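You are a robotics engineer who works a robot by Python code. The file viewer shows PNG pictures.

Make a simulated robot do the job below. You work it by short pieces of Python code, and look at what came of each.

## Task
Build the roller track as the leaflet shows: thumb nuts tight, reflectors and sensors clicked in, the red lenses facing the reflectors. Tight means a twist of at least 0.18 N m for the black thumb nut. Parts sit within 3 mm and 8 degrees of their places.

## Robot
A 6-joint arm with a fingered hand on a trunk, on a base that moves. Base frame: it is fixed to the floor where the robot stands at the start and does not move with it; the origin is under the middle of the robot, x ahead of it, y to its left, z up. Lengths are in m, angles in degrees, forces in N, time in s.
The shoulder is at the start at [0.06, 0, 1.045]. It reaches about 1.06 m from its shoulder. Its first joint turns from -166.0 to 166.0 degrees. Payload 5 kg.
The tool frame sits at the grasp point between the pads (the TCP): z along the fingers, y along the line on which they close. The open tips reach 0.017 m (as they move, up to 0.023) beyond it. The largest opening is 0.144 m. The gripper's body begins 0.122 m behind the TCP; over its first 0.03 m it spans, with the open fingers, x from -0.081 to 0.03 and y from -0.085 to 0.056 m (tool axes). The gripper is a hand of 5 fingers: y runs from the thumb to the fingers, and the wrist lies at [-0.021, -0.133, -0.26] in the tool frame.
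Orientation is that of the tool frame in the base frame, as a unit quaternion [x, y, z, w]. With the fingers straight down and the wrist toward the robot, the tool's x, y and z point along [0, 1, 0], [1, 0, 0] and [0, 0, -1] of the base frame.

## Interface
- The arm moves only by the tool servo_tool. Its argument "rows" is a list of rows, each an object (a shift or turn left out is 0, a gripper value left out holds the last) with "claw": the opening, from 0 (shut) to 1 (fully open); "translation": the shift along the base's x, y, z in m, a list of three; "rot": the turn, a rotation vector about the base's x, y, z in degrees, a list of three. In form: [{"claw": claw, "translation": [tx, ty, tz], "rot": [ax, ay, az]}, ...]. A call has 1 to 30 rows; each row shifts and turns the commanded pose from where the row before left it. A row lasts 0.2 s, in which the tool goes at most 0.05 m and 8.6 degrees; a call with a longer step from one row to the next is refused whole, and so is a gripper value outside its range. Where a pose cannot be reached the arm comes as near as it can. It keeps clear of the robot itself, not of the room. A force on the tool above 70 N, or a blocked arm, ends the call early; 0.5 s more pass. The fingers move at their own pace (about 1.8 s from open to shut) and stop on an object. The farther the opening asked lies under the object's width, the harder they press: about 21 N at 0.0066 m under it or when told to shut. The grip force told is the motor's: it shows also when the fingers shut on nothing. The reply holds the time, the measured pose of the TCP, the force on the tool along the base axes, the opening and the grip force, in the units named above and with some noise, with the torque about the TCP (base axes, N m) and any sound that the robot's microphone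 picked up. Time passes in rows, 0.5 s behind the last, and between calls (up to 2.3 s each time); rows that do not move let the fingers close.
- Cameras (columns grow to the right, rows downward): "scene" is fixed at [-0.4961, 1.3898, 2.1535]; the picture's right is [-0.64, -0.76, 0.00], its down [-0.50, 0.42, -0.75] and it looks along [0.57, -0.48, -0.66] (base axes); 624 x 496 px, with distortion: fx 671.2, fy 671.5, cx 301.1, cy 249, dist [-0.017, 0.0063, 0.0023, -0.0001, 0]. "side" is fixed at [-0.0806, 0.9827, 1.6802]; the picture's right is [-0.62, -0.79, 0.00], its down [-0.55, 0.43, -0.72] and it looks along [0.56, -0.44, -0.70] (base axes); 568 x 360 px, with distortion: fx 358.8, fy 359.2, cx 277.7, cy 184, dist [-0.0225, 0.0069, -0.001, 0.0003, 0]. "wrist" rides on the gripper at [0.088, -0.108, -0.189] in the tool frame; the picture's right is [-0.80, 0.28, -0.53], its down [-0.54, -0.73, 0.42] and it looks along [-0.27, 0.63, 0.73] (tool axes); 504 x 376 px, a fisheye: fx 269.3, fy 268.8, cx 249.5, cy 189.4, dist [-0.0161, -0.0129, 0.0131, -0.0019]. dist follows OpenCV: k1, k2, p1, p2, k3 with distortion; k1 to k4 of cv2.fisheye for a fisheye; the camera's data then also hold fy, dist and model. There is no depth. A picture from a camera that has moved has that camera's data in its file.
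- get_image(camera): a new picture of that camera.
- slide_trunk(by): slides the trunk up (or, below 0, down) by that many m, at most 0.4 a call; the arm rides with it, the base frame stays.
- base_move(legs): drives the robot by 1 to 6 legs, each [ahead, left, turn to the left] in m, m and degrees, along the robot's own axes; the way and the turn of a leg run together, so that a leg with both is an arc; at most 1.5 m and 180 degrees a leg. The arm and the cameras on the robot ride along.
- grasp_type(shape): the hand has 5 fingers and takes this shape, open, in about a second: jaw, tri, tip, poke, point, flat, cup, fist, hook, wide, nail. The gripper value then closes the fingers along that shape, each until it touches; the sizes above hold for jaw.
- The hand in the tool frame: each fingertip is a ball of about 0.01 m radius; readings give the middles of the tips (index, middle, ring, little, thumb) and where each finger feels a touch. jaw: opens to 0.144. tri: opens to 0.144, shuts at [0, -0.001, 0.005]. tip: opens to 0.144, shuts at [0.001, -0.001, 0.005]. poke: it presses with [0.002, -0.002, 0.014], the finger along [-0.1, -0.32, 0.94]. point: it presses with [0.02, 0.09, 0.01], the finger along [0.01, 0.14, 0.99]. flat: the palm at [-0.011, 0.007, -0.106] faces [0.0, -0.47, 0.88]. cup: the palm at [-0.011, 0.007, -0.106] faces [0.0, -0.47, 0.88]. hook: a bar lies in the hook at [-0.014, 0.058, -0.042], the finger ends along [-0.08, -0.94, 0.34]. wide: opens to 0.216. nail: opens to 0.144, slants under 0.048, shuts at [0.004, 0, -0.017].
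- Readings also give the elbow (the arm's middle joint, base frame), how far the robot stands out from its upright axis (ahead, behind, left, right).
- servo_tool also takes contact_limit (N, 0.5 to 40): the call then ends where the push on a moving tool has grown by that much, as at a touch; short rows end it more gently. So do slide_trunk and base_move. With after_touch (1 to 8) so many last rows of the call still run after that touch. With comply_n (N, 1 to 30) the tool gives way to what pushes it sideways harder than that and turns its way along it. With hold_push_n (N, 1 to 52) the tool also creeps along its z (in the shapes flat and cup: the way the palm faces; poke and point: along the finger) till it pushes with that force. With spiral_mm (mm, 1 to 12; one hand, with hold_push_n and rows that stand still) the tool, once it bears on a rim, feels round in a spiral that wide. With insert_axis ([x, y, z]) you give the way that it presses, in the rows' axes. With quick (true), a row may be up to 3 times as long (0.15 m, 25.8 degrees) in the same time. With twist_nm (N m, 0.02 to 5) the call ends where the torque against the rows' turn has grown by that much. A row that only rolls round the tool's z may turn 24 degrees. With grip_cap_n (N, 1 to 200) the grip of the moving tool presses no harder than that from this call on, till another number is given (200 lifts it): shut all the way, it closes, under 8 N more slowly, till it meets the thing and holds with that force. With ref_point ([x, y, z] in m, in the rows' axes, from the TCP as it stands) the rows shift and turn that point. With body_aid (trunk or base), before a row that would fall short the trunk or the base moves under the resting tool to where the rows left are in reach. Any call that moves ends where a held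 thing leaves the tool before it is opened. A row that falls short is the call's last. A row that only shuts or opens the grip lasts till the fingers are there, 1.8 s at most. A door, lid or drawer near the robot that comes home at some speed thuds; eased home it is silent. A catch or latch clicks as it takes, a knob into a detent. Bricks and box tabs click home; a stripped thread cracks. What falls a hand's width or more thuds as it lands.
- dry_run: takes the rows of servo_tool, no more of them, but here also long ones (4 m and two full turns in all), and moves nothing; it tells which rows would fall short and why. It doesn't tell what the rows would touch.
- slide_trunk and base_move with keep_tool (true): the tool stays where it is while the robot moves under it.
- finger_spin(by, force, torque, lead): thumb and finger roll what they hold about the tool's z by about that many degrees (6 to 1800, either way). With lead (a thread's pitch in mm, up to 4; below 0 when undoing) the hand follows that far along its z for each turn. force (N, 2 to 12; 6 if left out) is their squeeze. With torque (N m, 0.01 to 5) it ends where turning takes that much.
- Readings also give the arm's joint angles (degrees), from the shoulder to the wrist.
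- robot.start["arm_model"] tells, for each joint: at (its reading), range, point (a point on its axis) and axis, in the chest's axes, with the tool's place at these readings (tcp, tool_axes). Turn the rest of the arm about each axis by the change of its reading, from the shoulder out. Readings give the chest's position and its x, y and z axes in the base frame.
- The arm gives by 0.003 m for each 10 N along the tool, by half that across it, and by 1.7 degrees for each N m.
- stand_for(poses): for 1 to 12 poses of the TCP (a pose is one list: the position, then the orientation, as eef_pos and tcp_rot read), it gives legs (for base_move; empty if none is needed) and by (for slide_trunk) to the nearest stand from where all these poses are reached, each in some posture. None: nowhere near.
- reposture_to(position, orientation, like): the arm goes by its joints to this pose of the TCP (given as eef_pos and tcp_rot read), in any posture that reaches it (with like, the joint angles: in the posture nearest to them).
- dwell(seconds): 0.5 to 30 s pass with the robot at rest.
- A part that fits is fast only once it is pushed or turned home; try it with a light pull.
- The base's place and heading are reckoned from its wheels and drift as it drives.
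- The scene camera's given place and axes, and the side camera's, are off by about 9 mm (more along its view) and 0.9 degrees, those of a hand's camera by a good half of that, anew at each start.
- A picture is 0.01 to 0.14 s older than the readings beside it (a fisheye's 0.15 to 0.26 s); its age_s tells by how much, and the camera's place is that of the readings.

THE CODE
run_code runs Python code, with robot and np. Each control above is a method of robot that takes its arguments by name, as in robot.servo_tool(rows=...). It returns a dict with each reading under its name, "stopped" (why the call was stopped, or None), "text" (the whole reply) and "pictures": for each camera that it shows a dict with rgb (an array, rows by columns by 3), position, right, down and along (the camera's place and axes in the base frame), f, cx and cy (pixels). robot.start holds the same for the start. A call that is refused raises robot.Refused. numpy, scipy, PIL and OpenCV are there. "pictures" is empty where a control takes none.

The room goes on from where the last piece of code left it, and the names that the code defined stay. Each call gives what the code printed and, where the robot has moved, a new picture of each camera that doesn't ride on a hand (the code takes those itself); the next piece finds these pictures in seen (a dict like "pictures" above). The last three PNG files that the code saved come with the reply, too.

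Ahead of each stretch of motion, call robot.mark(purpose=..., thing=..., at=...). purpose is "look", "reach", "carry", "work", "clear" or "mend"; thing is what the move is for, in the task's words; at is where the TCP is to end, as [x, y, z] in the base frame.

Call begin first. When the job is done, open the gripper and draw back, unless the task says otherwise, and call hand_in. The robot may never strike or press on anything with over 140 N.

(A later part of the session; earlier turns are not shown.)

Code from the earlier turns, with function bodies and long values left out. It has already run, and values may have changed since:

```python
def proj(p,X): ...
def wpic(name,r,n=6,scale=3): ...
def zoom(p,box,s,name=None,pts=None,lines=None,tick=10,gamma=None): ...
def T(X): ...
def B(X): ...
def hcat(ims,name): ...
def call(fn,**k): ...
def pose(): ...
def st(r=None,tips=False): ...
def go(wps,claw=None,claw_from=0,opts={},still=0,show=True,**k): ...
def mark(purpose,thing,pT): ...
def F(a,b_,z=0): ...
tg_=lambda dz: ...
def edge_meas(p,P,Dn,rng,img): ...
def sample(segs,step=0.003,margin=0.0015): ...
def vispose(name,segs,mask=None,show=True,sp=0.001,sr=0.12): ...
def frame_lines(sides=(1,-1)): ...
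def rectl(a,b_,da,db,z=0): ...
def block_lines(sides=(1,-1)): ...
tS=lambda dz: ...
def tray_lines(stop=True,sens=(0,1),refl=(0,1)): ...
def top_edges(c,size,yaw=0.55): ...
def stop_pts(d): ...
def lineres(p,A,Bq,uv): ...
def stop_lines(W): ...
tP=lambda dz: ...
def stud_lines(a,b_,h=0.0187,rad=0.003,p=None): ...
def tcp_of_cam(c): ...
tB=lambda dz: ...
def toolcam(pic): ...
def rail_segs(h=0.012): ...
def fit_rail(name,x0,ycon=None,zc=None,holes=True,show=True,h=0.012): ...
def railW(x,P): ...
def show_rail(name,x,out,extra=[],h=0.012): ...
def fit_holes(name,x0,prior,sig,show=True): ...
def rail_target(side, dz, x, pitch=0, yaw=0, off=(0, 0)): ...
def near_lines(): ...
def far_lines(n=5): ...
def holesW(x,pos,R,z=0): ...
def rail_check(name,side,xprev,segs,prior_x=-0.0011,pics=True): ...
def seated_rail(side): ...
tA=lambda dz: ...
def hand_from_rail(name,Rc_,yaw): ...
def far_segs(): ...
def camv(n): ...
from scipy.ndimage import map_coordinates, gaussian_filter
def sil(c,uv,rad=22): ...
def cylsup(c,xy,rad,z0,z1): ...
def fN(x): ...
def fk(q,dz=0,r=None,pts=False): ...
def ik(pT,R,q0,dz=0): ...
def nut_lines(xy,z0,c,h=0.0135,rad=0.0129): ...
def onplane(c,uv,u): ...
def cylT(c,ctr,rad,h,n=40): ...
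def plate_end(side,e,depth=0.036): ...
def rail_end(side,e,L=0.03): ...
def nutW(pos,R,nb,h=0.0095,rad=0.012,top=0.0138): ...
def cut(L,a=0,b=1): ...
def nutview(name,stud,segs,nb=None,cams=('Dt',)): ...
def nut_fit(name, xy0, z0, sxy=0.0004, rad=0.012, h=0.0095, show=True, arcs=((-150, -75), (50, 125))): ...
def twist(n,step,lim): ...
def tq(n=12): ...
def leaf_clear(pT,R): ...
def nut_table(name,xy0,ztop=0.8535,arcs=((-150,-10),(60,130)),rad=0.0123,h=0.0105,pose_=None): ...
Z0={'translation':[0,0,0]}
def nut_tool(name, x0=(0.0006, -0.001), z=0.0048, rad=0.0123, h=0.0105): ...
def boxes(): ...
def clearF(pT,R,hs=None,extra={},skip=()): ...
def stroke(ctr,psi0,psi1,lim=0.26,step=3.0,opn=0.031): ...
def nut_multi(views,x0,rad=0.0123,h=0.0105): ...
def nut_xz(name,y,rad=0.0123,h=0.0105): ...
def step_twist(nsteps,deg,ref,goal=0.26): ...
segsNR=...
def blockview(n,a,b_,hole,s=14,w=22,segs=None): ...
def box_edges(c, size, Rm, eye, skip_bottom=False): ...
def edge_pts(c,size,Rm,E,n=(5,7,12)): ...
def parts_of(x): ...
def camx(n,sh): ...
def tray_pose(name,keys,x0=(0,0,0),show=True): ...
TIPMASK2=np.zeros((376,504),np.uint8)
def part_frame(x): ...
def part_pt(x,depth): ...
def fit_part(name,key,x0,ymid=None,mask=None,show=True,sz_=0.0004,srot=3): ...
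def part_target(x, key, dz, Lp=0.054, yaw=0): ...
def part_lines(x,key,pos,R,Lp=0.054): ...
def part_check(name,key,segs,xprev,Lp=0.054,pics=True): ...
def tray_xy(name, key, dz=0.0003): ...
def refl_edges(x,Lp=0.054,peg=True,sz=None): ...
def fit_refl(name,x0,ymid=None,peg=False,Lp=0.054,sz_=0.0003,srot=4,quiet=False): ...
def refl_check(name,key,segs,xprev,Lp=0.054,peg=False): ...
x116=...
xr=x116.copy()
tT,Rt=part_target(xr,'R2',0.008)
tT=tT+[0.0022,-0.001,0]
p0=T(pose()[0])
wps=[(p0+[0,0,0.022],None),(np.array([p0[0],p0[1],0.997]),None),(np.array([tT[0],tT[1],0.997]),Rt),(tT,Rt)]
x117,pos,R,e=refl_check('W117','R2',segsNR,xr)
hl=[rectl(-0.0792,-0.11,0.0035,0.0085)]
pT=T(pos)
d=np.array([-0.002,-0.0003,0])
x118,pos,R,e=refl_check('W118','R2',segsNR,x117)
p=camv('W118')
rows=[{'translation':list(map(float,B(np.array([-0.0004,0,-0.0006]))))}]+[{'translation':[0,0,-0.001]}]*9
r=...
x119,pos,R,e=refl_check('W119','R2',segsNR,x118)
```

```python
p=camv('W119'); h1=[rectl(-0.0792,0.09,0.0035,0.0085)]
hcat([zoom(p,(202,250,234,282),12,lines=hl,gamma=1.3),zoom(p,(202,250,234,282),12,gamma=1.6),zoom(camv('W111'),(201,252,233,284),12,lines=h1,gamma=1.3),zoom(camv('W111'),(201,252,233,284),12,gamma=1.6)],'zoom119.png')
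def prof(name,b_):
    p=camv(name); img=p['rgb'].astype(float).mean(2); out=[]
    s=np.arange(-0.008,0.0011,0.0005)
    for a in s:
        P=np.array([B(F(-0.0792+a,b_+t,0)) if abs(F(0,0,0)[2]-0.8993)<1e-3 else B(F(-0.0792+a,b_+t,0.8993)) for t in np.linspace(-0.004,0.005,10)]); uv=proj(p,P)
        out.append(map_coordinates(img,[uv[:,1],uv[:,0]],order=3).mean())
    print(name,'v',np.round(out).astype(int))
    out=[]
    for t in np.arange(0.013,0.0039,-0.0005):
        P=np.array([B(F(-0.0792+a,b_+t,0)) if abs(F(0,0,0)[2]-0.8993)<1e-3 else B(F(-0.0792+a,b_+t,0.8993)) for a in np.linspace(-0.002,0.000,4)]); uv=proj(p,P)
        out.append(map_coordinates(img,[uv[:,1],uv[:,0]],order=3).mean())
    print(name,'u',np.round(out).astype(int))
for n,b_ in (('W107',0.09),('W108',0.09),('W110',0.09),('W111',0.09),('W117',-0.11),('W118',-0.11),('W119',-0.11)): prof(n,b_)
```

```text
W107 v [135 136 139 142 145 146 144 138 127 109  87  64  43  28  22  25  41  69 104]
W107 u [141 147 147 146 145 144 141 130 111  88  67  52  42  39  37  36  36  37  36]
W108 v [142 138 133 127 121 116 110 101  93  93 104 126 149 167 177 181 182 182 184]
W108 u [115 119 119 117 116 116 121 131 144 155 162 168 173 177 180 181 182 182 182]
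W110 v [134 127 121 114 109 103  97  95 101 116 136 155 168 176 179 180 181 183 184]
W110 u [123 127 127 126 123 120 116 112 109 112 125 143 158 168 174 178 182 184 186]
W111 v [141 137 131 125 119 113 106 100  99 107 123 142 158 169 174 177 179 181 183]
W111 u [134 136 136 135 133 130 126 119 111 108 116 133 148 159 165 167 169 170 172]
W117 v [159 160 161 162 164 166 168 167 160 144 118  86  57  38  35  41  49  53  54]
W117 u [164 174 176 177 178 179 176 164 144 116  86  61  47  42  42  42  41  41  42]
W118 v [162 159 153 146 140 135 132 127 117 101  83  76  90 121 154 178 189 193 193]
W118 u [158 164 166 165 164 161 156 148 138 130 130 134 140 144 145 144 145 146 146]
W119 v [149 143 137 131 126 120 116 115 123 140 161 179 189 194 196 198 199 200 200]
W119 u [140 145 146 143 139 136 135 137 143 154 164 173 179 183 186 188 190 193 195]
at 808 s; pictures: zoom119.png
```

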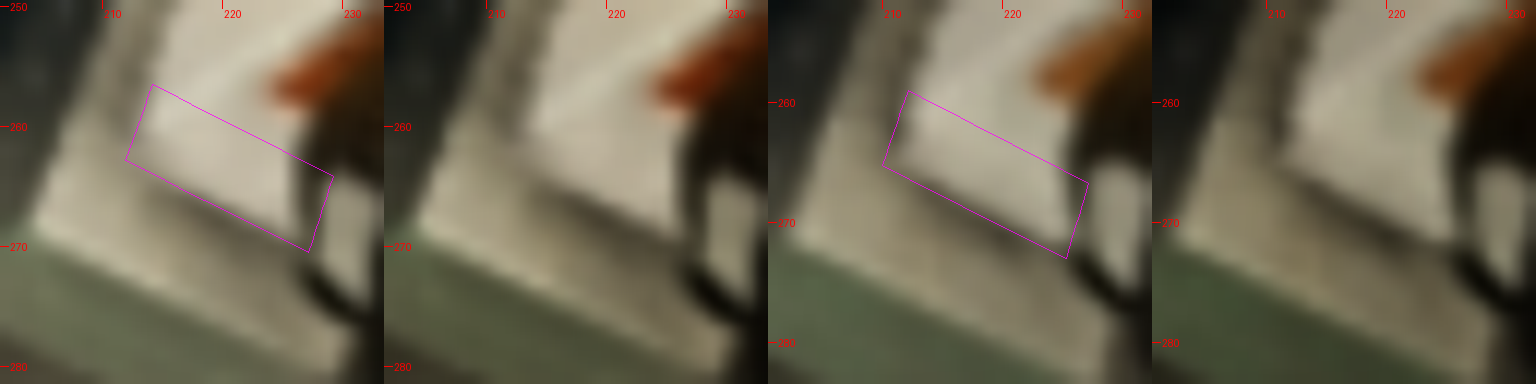

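```python
Tr=lambda v:{'translation':list(map(float,B(np.array(v,float))))}
r=call('servo_tool',rows=[Tr([0,0,0.0015]),Tr([0,0,0.001]),Tr([0.0006,-0.0004,0]),Z0]); st(r)
wpic('W120',r); vispose('W120',segsNR,sr=0.05,mask=TIPMASK2); prof('W120',-0.11)
r=call('servo_tool',rows=[{'translation':[0,0,-0.001]}]*9,contact_limit=4); st(r)
x121,pos,R,e=refl_check('W121','R2',segsNR,x118); prof('W121',-0.11)
```

```text
t 808.7 T [0.4446 0.1731 0.9497] psi -1.85 zax [1.95 1.02] F [-0.1 -0.2 -0.3] M [-0.01   0.003 -0.01 ] w 0.0083 gf 20.8 stop None
    | touch: [[0.0014, 0.0051, 0.005], -, -, -, [-0.0003, -0.0064, 0.004]]
    | joints allow a turn about the tool's z of: [10.0, -90.0]
W120 n 102 med 0.09 shift mm [ 1.24 -0.35 -0.4 ] deg [-0.01 -0.    0.01] TCP [0.4449 0.1721 0.9489]
W120 v [141 135 129 124 120 114 110 112 124 144 167 185 196 200 201 201 200 200 200]
W120 u [146 151 150 147 143 140 136 129 126 132 146 163 179 192 199 201 201 201 200]
t 810.6 T [0.4442 0.1719 0.9469] psi -1.85 zax [1.95 1.02] F [-0.5  0.   2.2] M [ 0.012 -0.034 -0.01 ] w 0.0084 gf 21.4 stop stopped in row 7: the force on the tool changed by as much as was asked; the commanded pose now lies on the row's line, as far along as the tool got
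    | touch: [[0.0007, 0.005, 0.0042], -, -, -, [0.0001, -0.0065, 0.0044]]
    | joints allow a turn about the tool's z of: [10.0, -90.0]
    | stopped in row 7: the force on the tool changed by as much as was asked; the commanded pose now lies on the row's line, as far along as the tool got
W121 n 103 med 0.1 shift mm [ 1.32 -0.22  0.25] deg [-0.   -0.    0.01] TCP [0.4457 0.1716 0.9471]
W121 top mm [ 0.1  1.8 -3.4] rot [ 3.6 -1.8 -3.1] peg mm [-1.7 -1.5 50.5] n 36 med 0.09
peg tip - hole mm [ 1.4 -1.7 -2.8] lean deg (v,u) [1.6 0.7] yaw 0.7 top z 0.9505
W121 v [147 141 135 129 123 118 117 121 134 151 168 181 188 191 193 194 196 197 197]
W121 u [155 160 159 155 152 149 144 132 121 118 129 147 167 183 191 194 195 195 196]
at 811 s; pictures: scene, side, W120.png, W121.png, W121z.png
```

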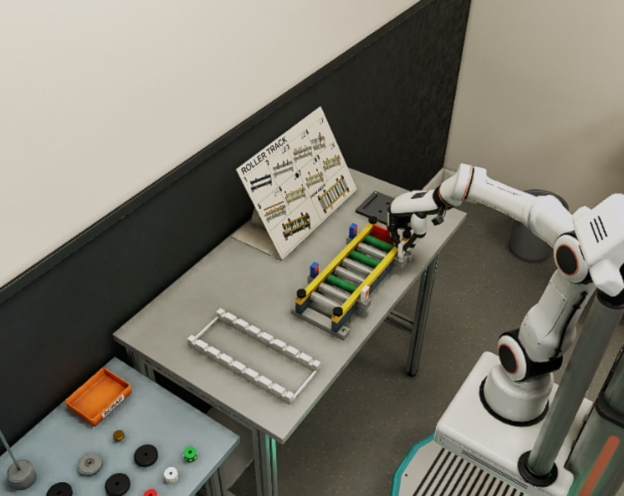

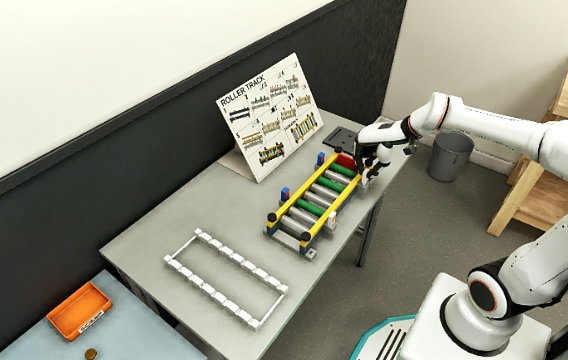

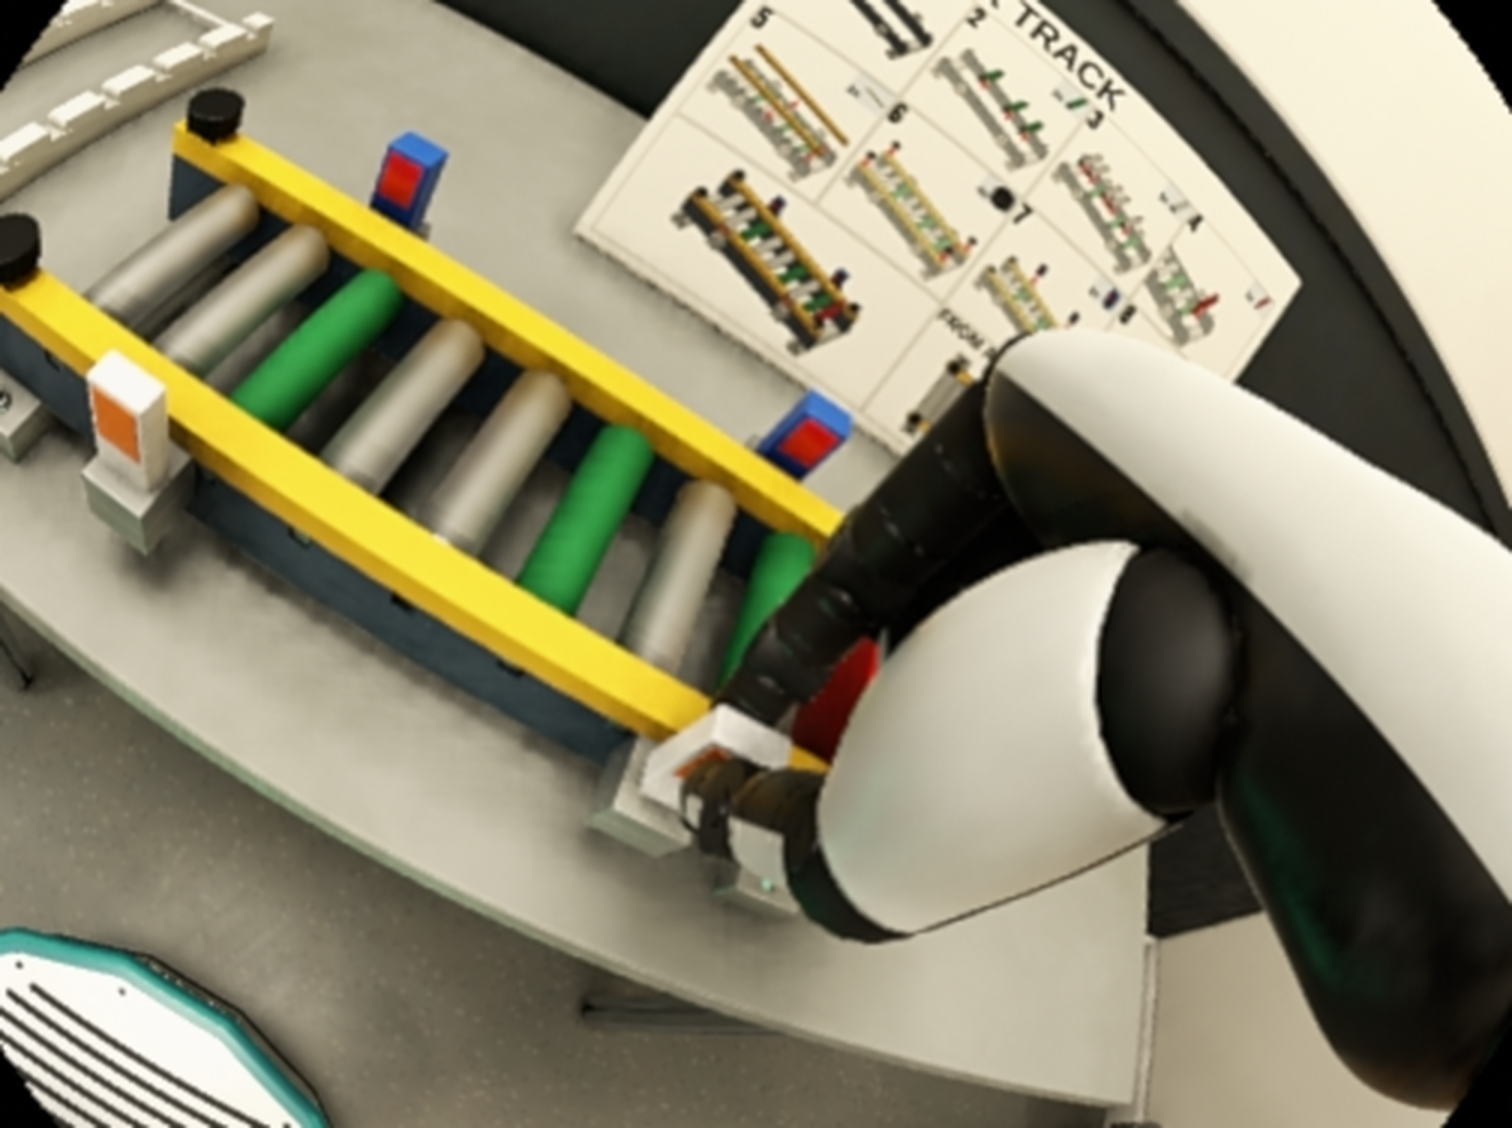

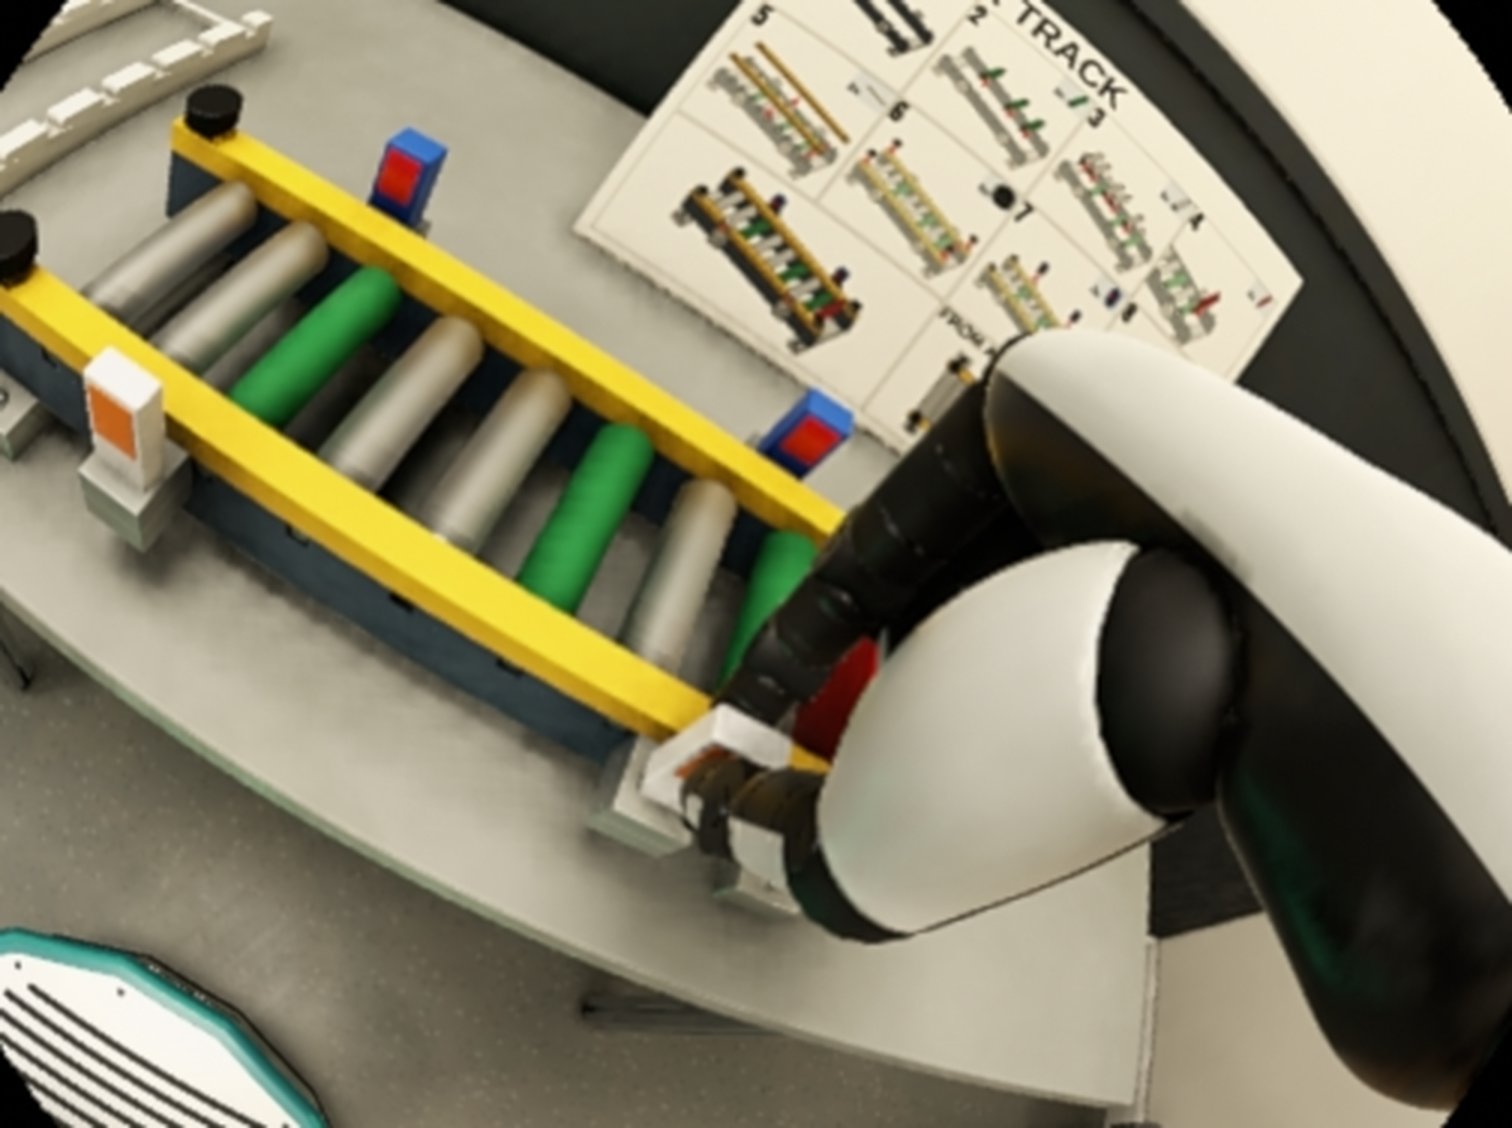

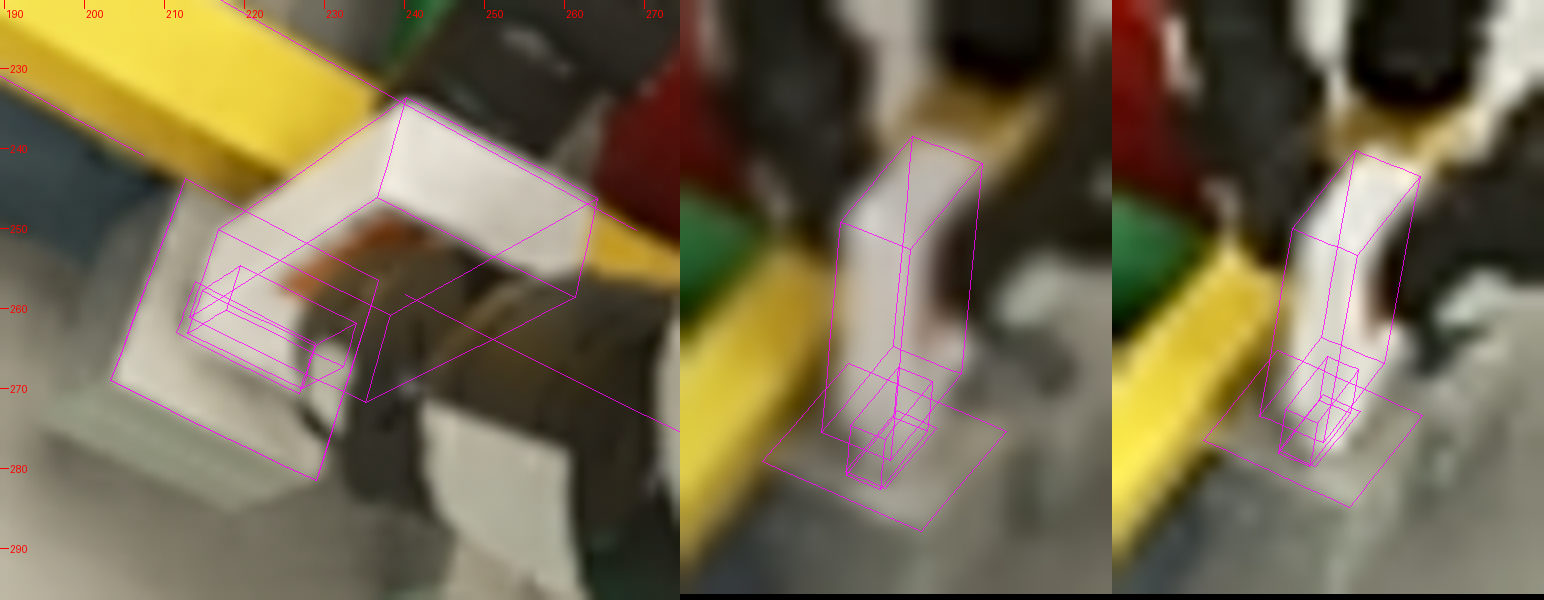

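```python
rot=list(map(float,B(np.array([0,-0.65,0]))))
r=call('servo_tool',rows=[Tr([0,0,0.0015]),{**Tr([0,0,0.001]),'rot':rot},{**Tr([0,0.0001,0]),'rot':rot},Z0]); st(r)
x122,pos,R,e=refl_check('W122','R2',segsNR,x121); prof('W122',-0.11)
```

```text
t 811.8 T [0.4447 0.1724 0.9497] psi -1.95 zax [3.17 0.92] F [-0.2  1.3 -0.2] M [-0.003 -0.01  -0.02 ] w 0.0084 gf 21.2 stop None
    | touch: [[0.0016, 0.005, 0.0047], -, -, -, [-0.0005, -0.0079, 0.0042]]
    | joints allow a turn about the tool's z of: [10.0, -90.0]
W122 n 105 med 0.1 shift mm [ 1.87 -1.36  0.22] deg [-0.   -0.    0.01] TCP [0.4467 0.1709 0.9494]
W122 top mm [ 0.2  1.7 -3.5] rot [ 3.9 -1.4 -3.1] peg mm [-1.2 -1.9 50.4] n 36 med 0.06
peg tip - hole mm [ 3.  -2.1 -0.4] lean deg (v,u) [0.7 0.5] yaw 0.7 top z 0.9529
W122 v [164 163 162 159 156 152 147 141 130 113  87  59  44  55  89 130 164 185 193]
W122 u [177 180 175 171 170 168 163 154 136 109  79  60  61  70  80  88  93  97 101]
at 812 s; pictures: scene, side, W122.png, W122z.png
```

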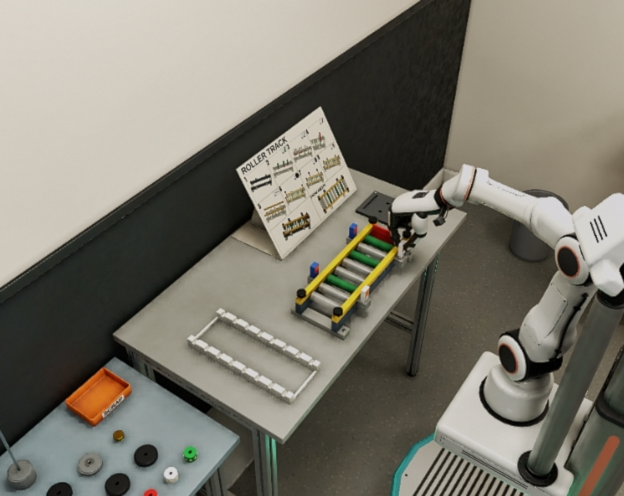

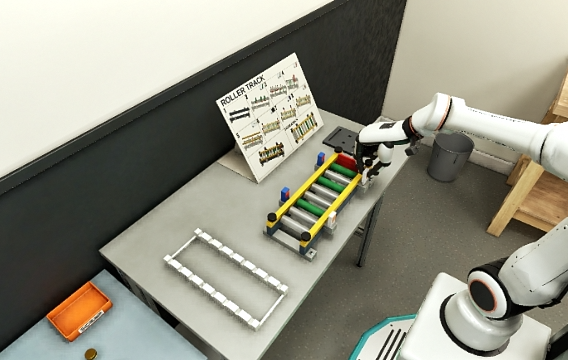

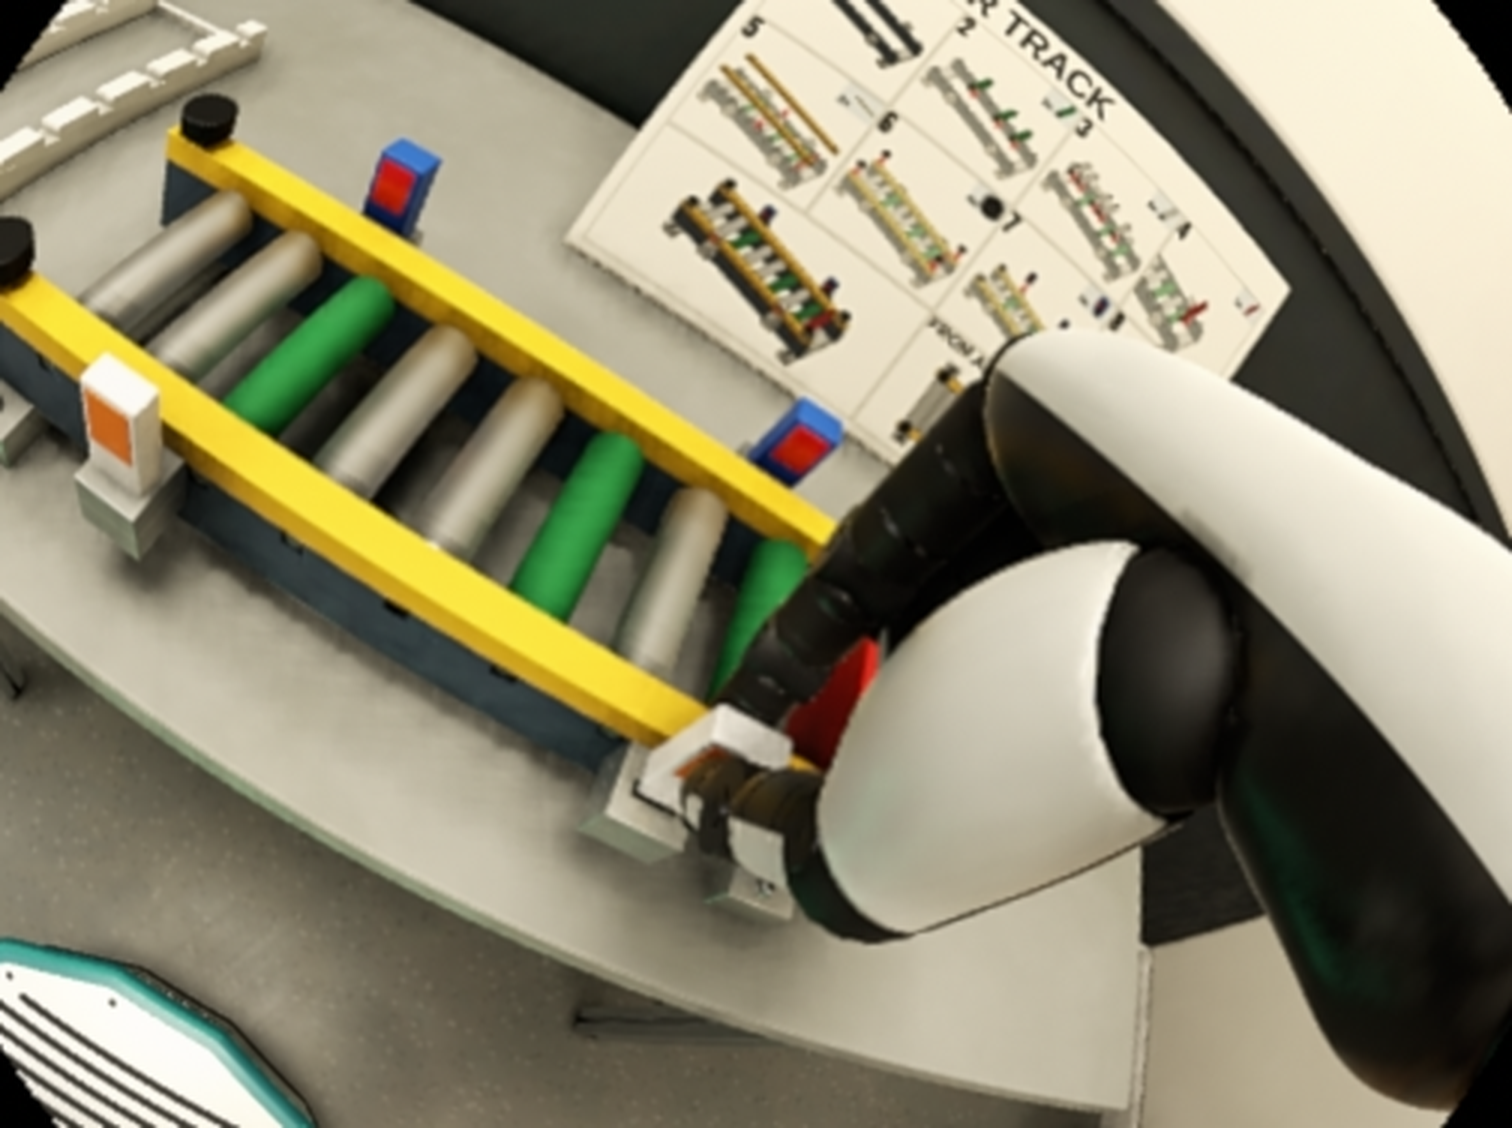

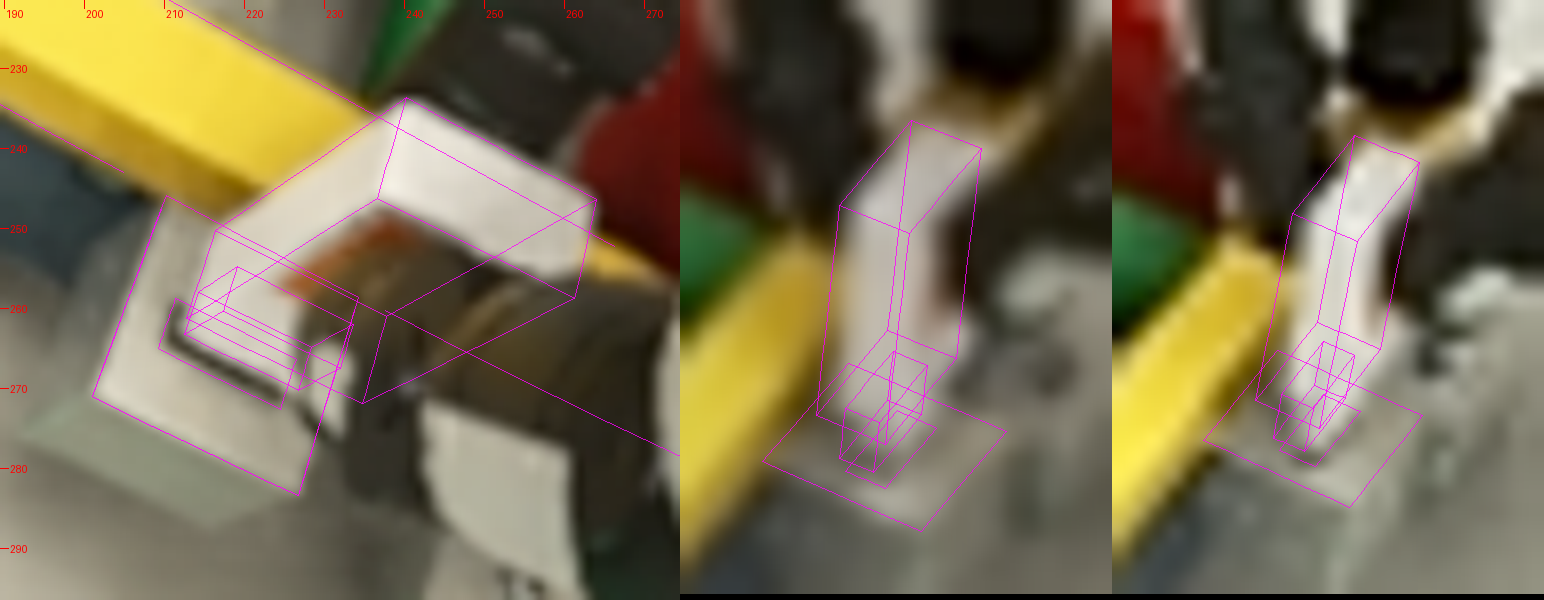

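```python
r=call('servo_tool',rows=[Tr([-0.0002,0.0003,-0.0006]),Tr([0,0,-0.0006])],contact_limit=3); st(r)
x123,pos,R,e=refl_check('W123','R2',segsNR,x122); prof('W123',-0.11)
p=camv('W123'); hcat([zoom(p,(200,250,236,286),14,lines=hl,gamma=1.0),zoom(p,(200,250,236,286),14,gamma=1.6)],'zoom123.png')
```

```text
t 812.5 T [0.4452 0.1717 0.9483] psi -1.95 zax [3.17 0.92] F [ 0.4 -0.2  0. ] M [-0.022 -0.004  0.01 ] w 0.0084 gf 21.0 stop None
    | touch: [[0.0011, 0.0049, 0.0054], -, -, -, [0.0, -0.0072, 0.0045]]
    | joints allow a turn about the tool's z of: [10.0, -90.0]
W123 n 102 med 0.13 shift mm [ 0.65 -0.51  0.72] deg [-0.   -0.01  0.01] TCP [0.446  0.171  0.9485]
W123 top mm [ 0.2  1.6 -3.6] rot [ 3.9 -1.3 -3.1] peg mm [-1.1 -2.  50.3] n 36 med 0.05
peg tip - hole mm [ 2.2 -1.8 -1.2] lean deg (v,u) [0.7 0.3] yaw 0.6 top z 0.9521
W123 v [168 165 160 154 148 143 139 131 118 100  83  82 104 140 173 193 202 204 204]
W123 u [177 178 174 171 170 168 163 152 129 101  86  91 107 124 139 149 156 161 167]
at 813 s; pictures: scene, side, W123.png, W123z.png, zoom123.png
```

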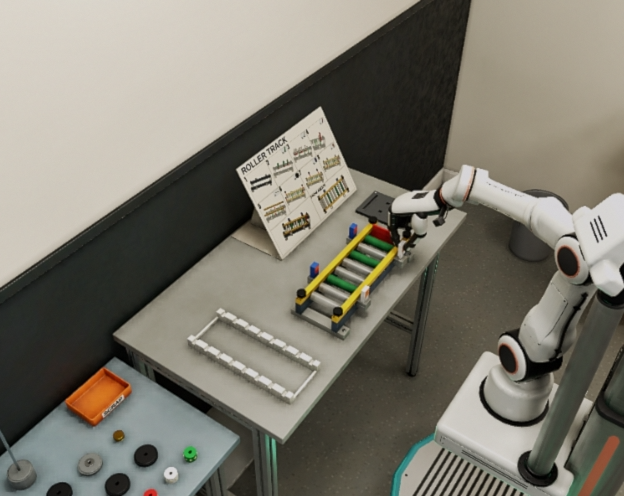

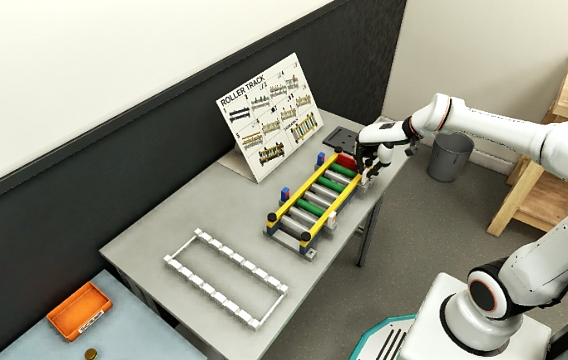

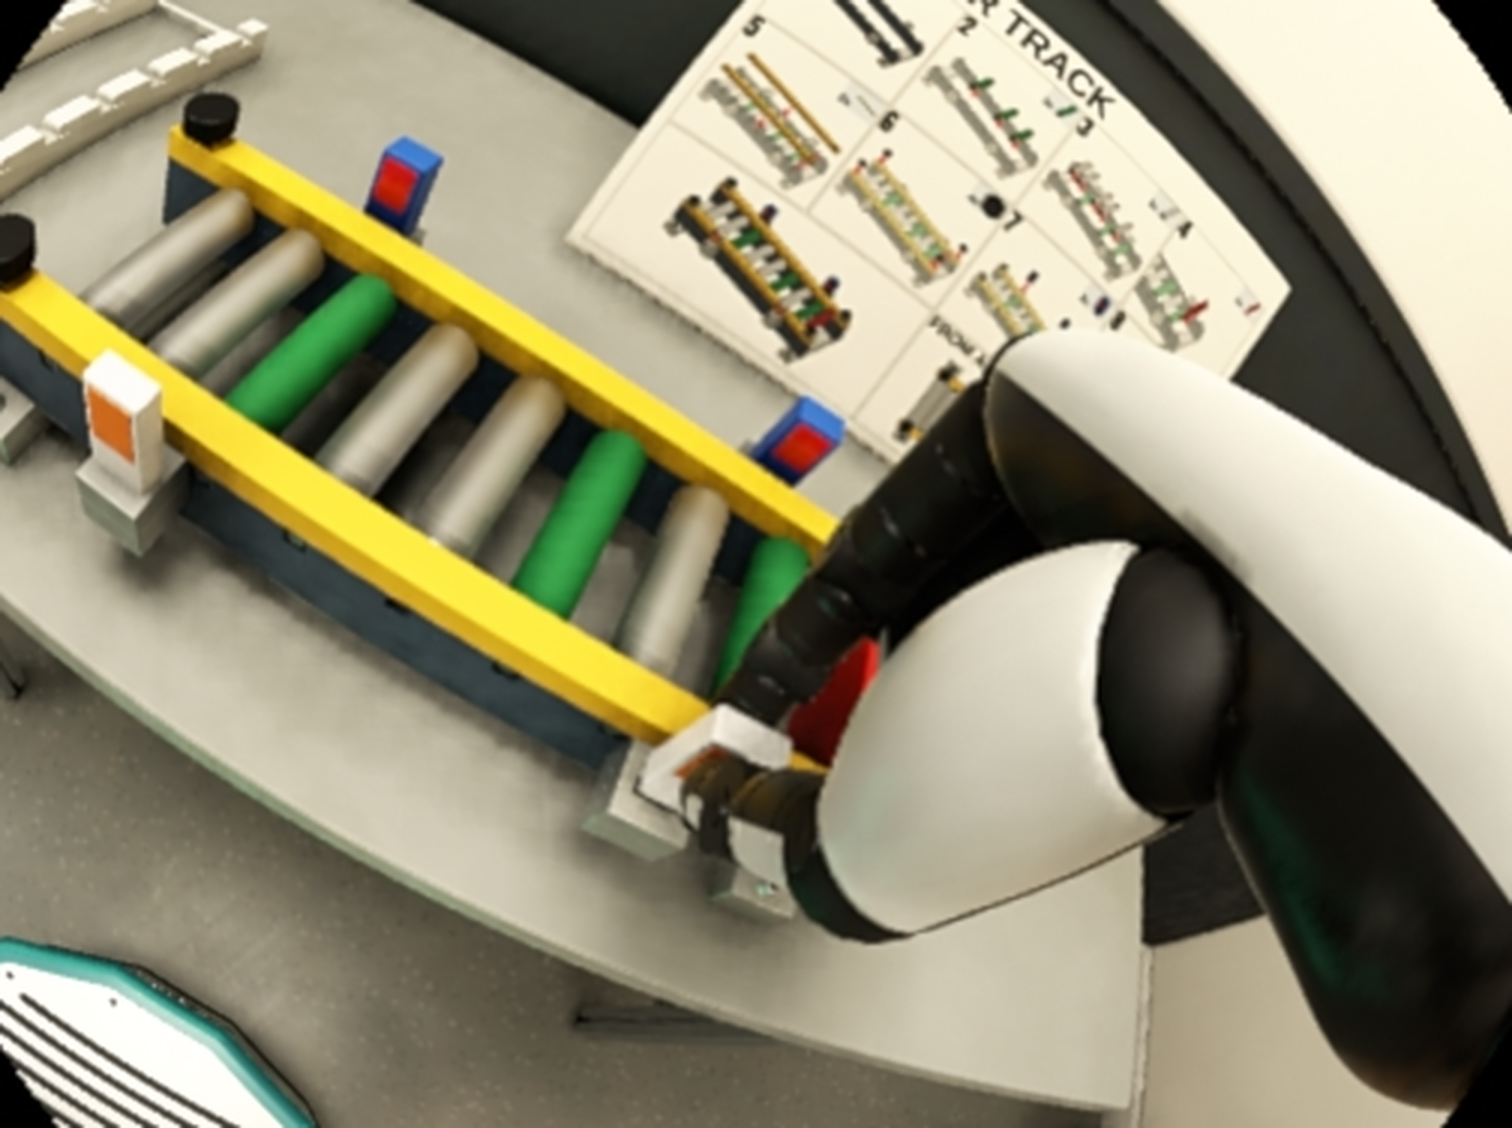

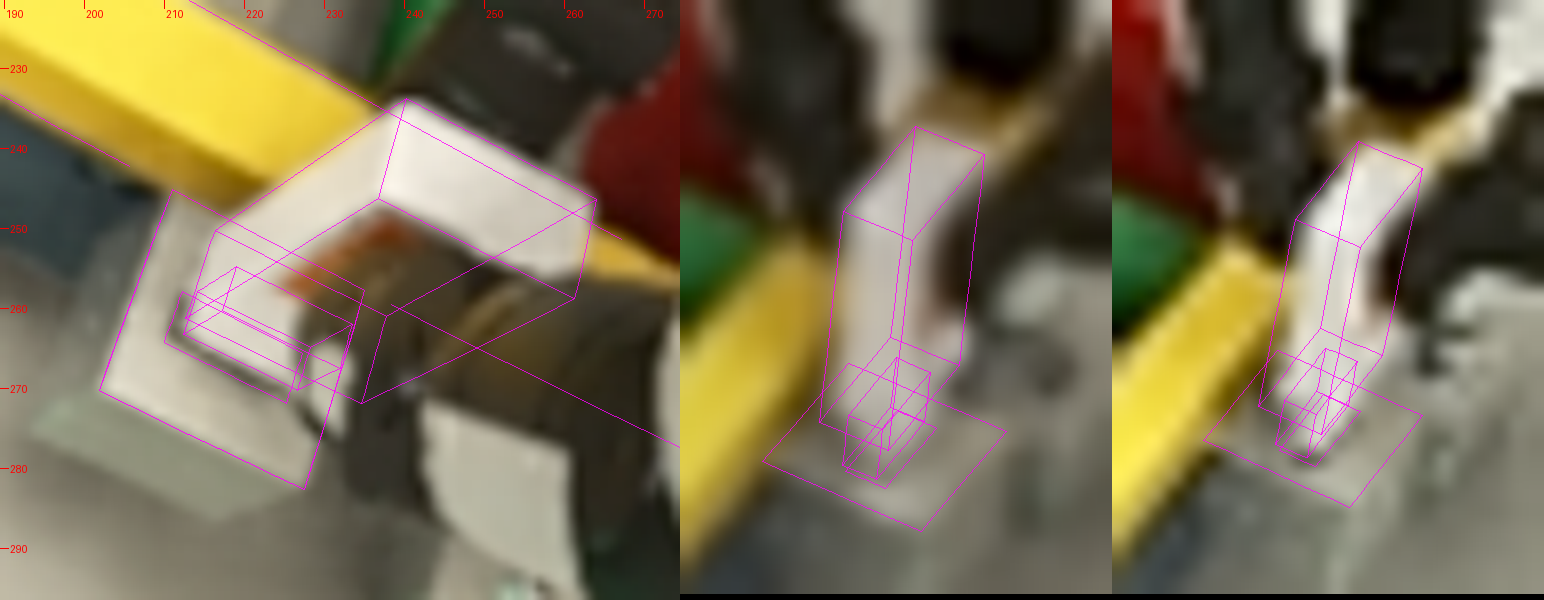

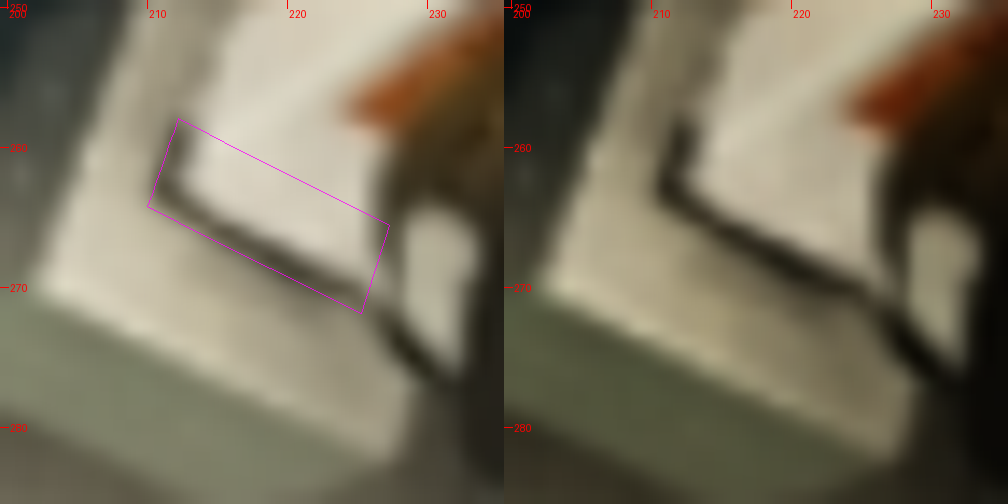

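```python
r=call('servo_tool',rows=[Tr([0.0001,0.0002,-0.0008])]+[Tr([0,0,-0.001])]*8,contact_limit=4); st(r)
if not r['stopped']:
    r=call('servo_tool',rows=[Tr([0,0,-0.001])]*15+[Z0],contact_limit=15); st(r)
x124,pos,R,e=refl_check('W124','R2',segsNR,x123); prof('W124',-0.11)
```

```text
t 814.7 T [0.4447 0.1721 0.9386] psi -1.95 zax [3.17 0.92] F [ 0.4 -0.3  0. ] M [ 0.019 -0.005  0.   ] w 0.0084 gf 20.8 stop None
    | touch: [[0.0012, 0.0046, 0.005], -, -, -, [-0.0003, -0.0063, 0.0039]]
    | joints allow a turn about the tool's z of: [10.0, -90.0]
t 817.9 T [0.4464 0.1717 0.9349] psi -1.95 zax [3.55 0.78] F [-1.6 -0.7  2.8] M [ 0.029 -0.008  0.   ] w 0.0091 gf 21.2 stop stopped in row 13: the force on the tool changed by as much as was asked; the commanded pose now lies on the row's line, as far along as the tool got
    | touch: [[0.001, 0.0053, 0.0051], -, -, -, [0.0004, -0.0076, 0.0038]]
    | joints allow a turn about the tool's z of: [10.0, -90.0]
    | heard: snap
    | stopped in row 13: the force on the tool changed by as much as was asked; the commanded pose now lies on the row's line, as far along as the tool got
W124 n 99 med 0.1 shift mm [ 0.09 -0.35  0.12] deg [-0.   -0.01  0.01] TCP [0.4457 0.1713 0.9351]
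W124 top mm [-0.1  1.3 -3.8] rot [ 8.4  2.5 -4.6] peg mm [ 2.  -6.6 49.6] n 36 med 0.16
peg tip - hole mm [ -2.4   1.6 -14.1] lean deg (v,u) [ 4.9 -3.3] yaw 2.4 top z 0.939
W124 v [118 115 112 109 108 111 118 128 136 140 141 139 136 133 131 129 129 128 127]
W124 u [140 147 152 160 169 179 187 193 196 196 195 192 190 187 184 181 179 177 176]
at 818 s; pictures: scene, side, W124.png, W124z.png
```

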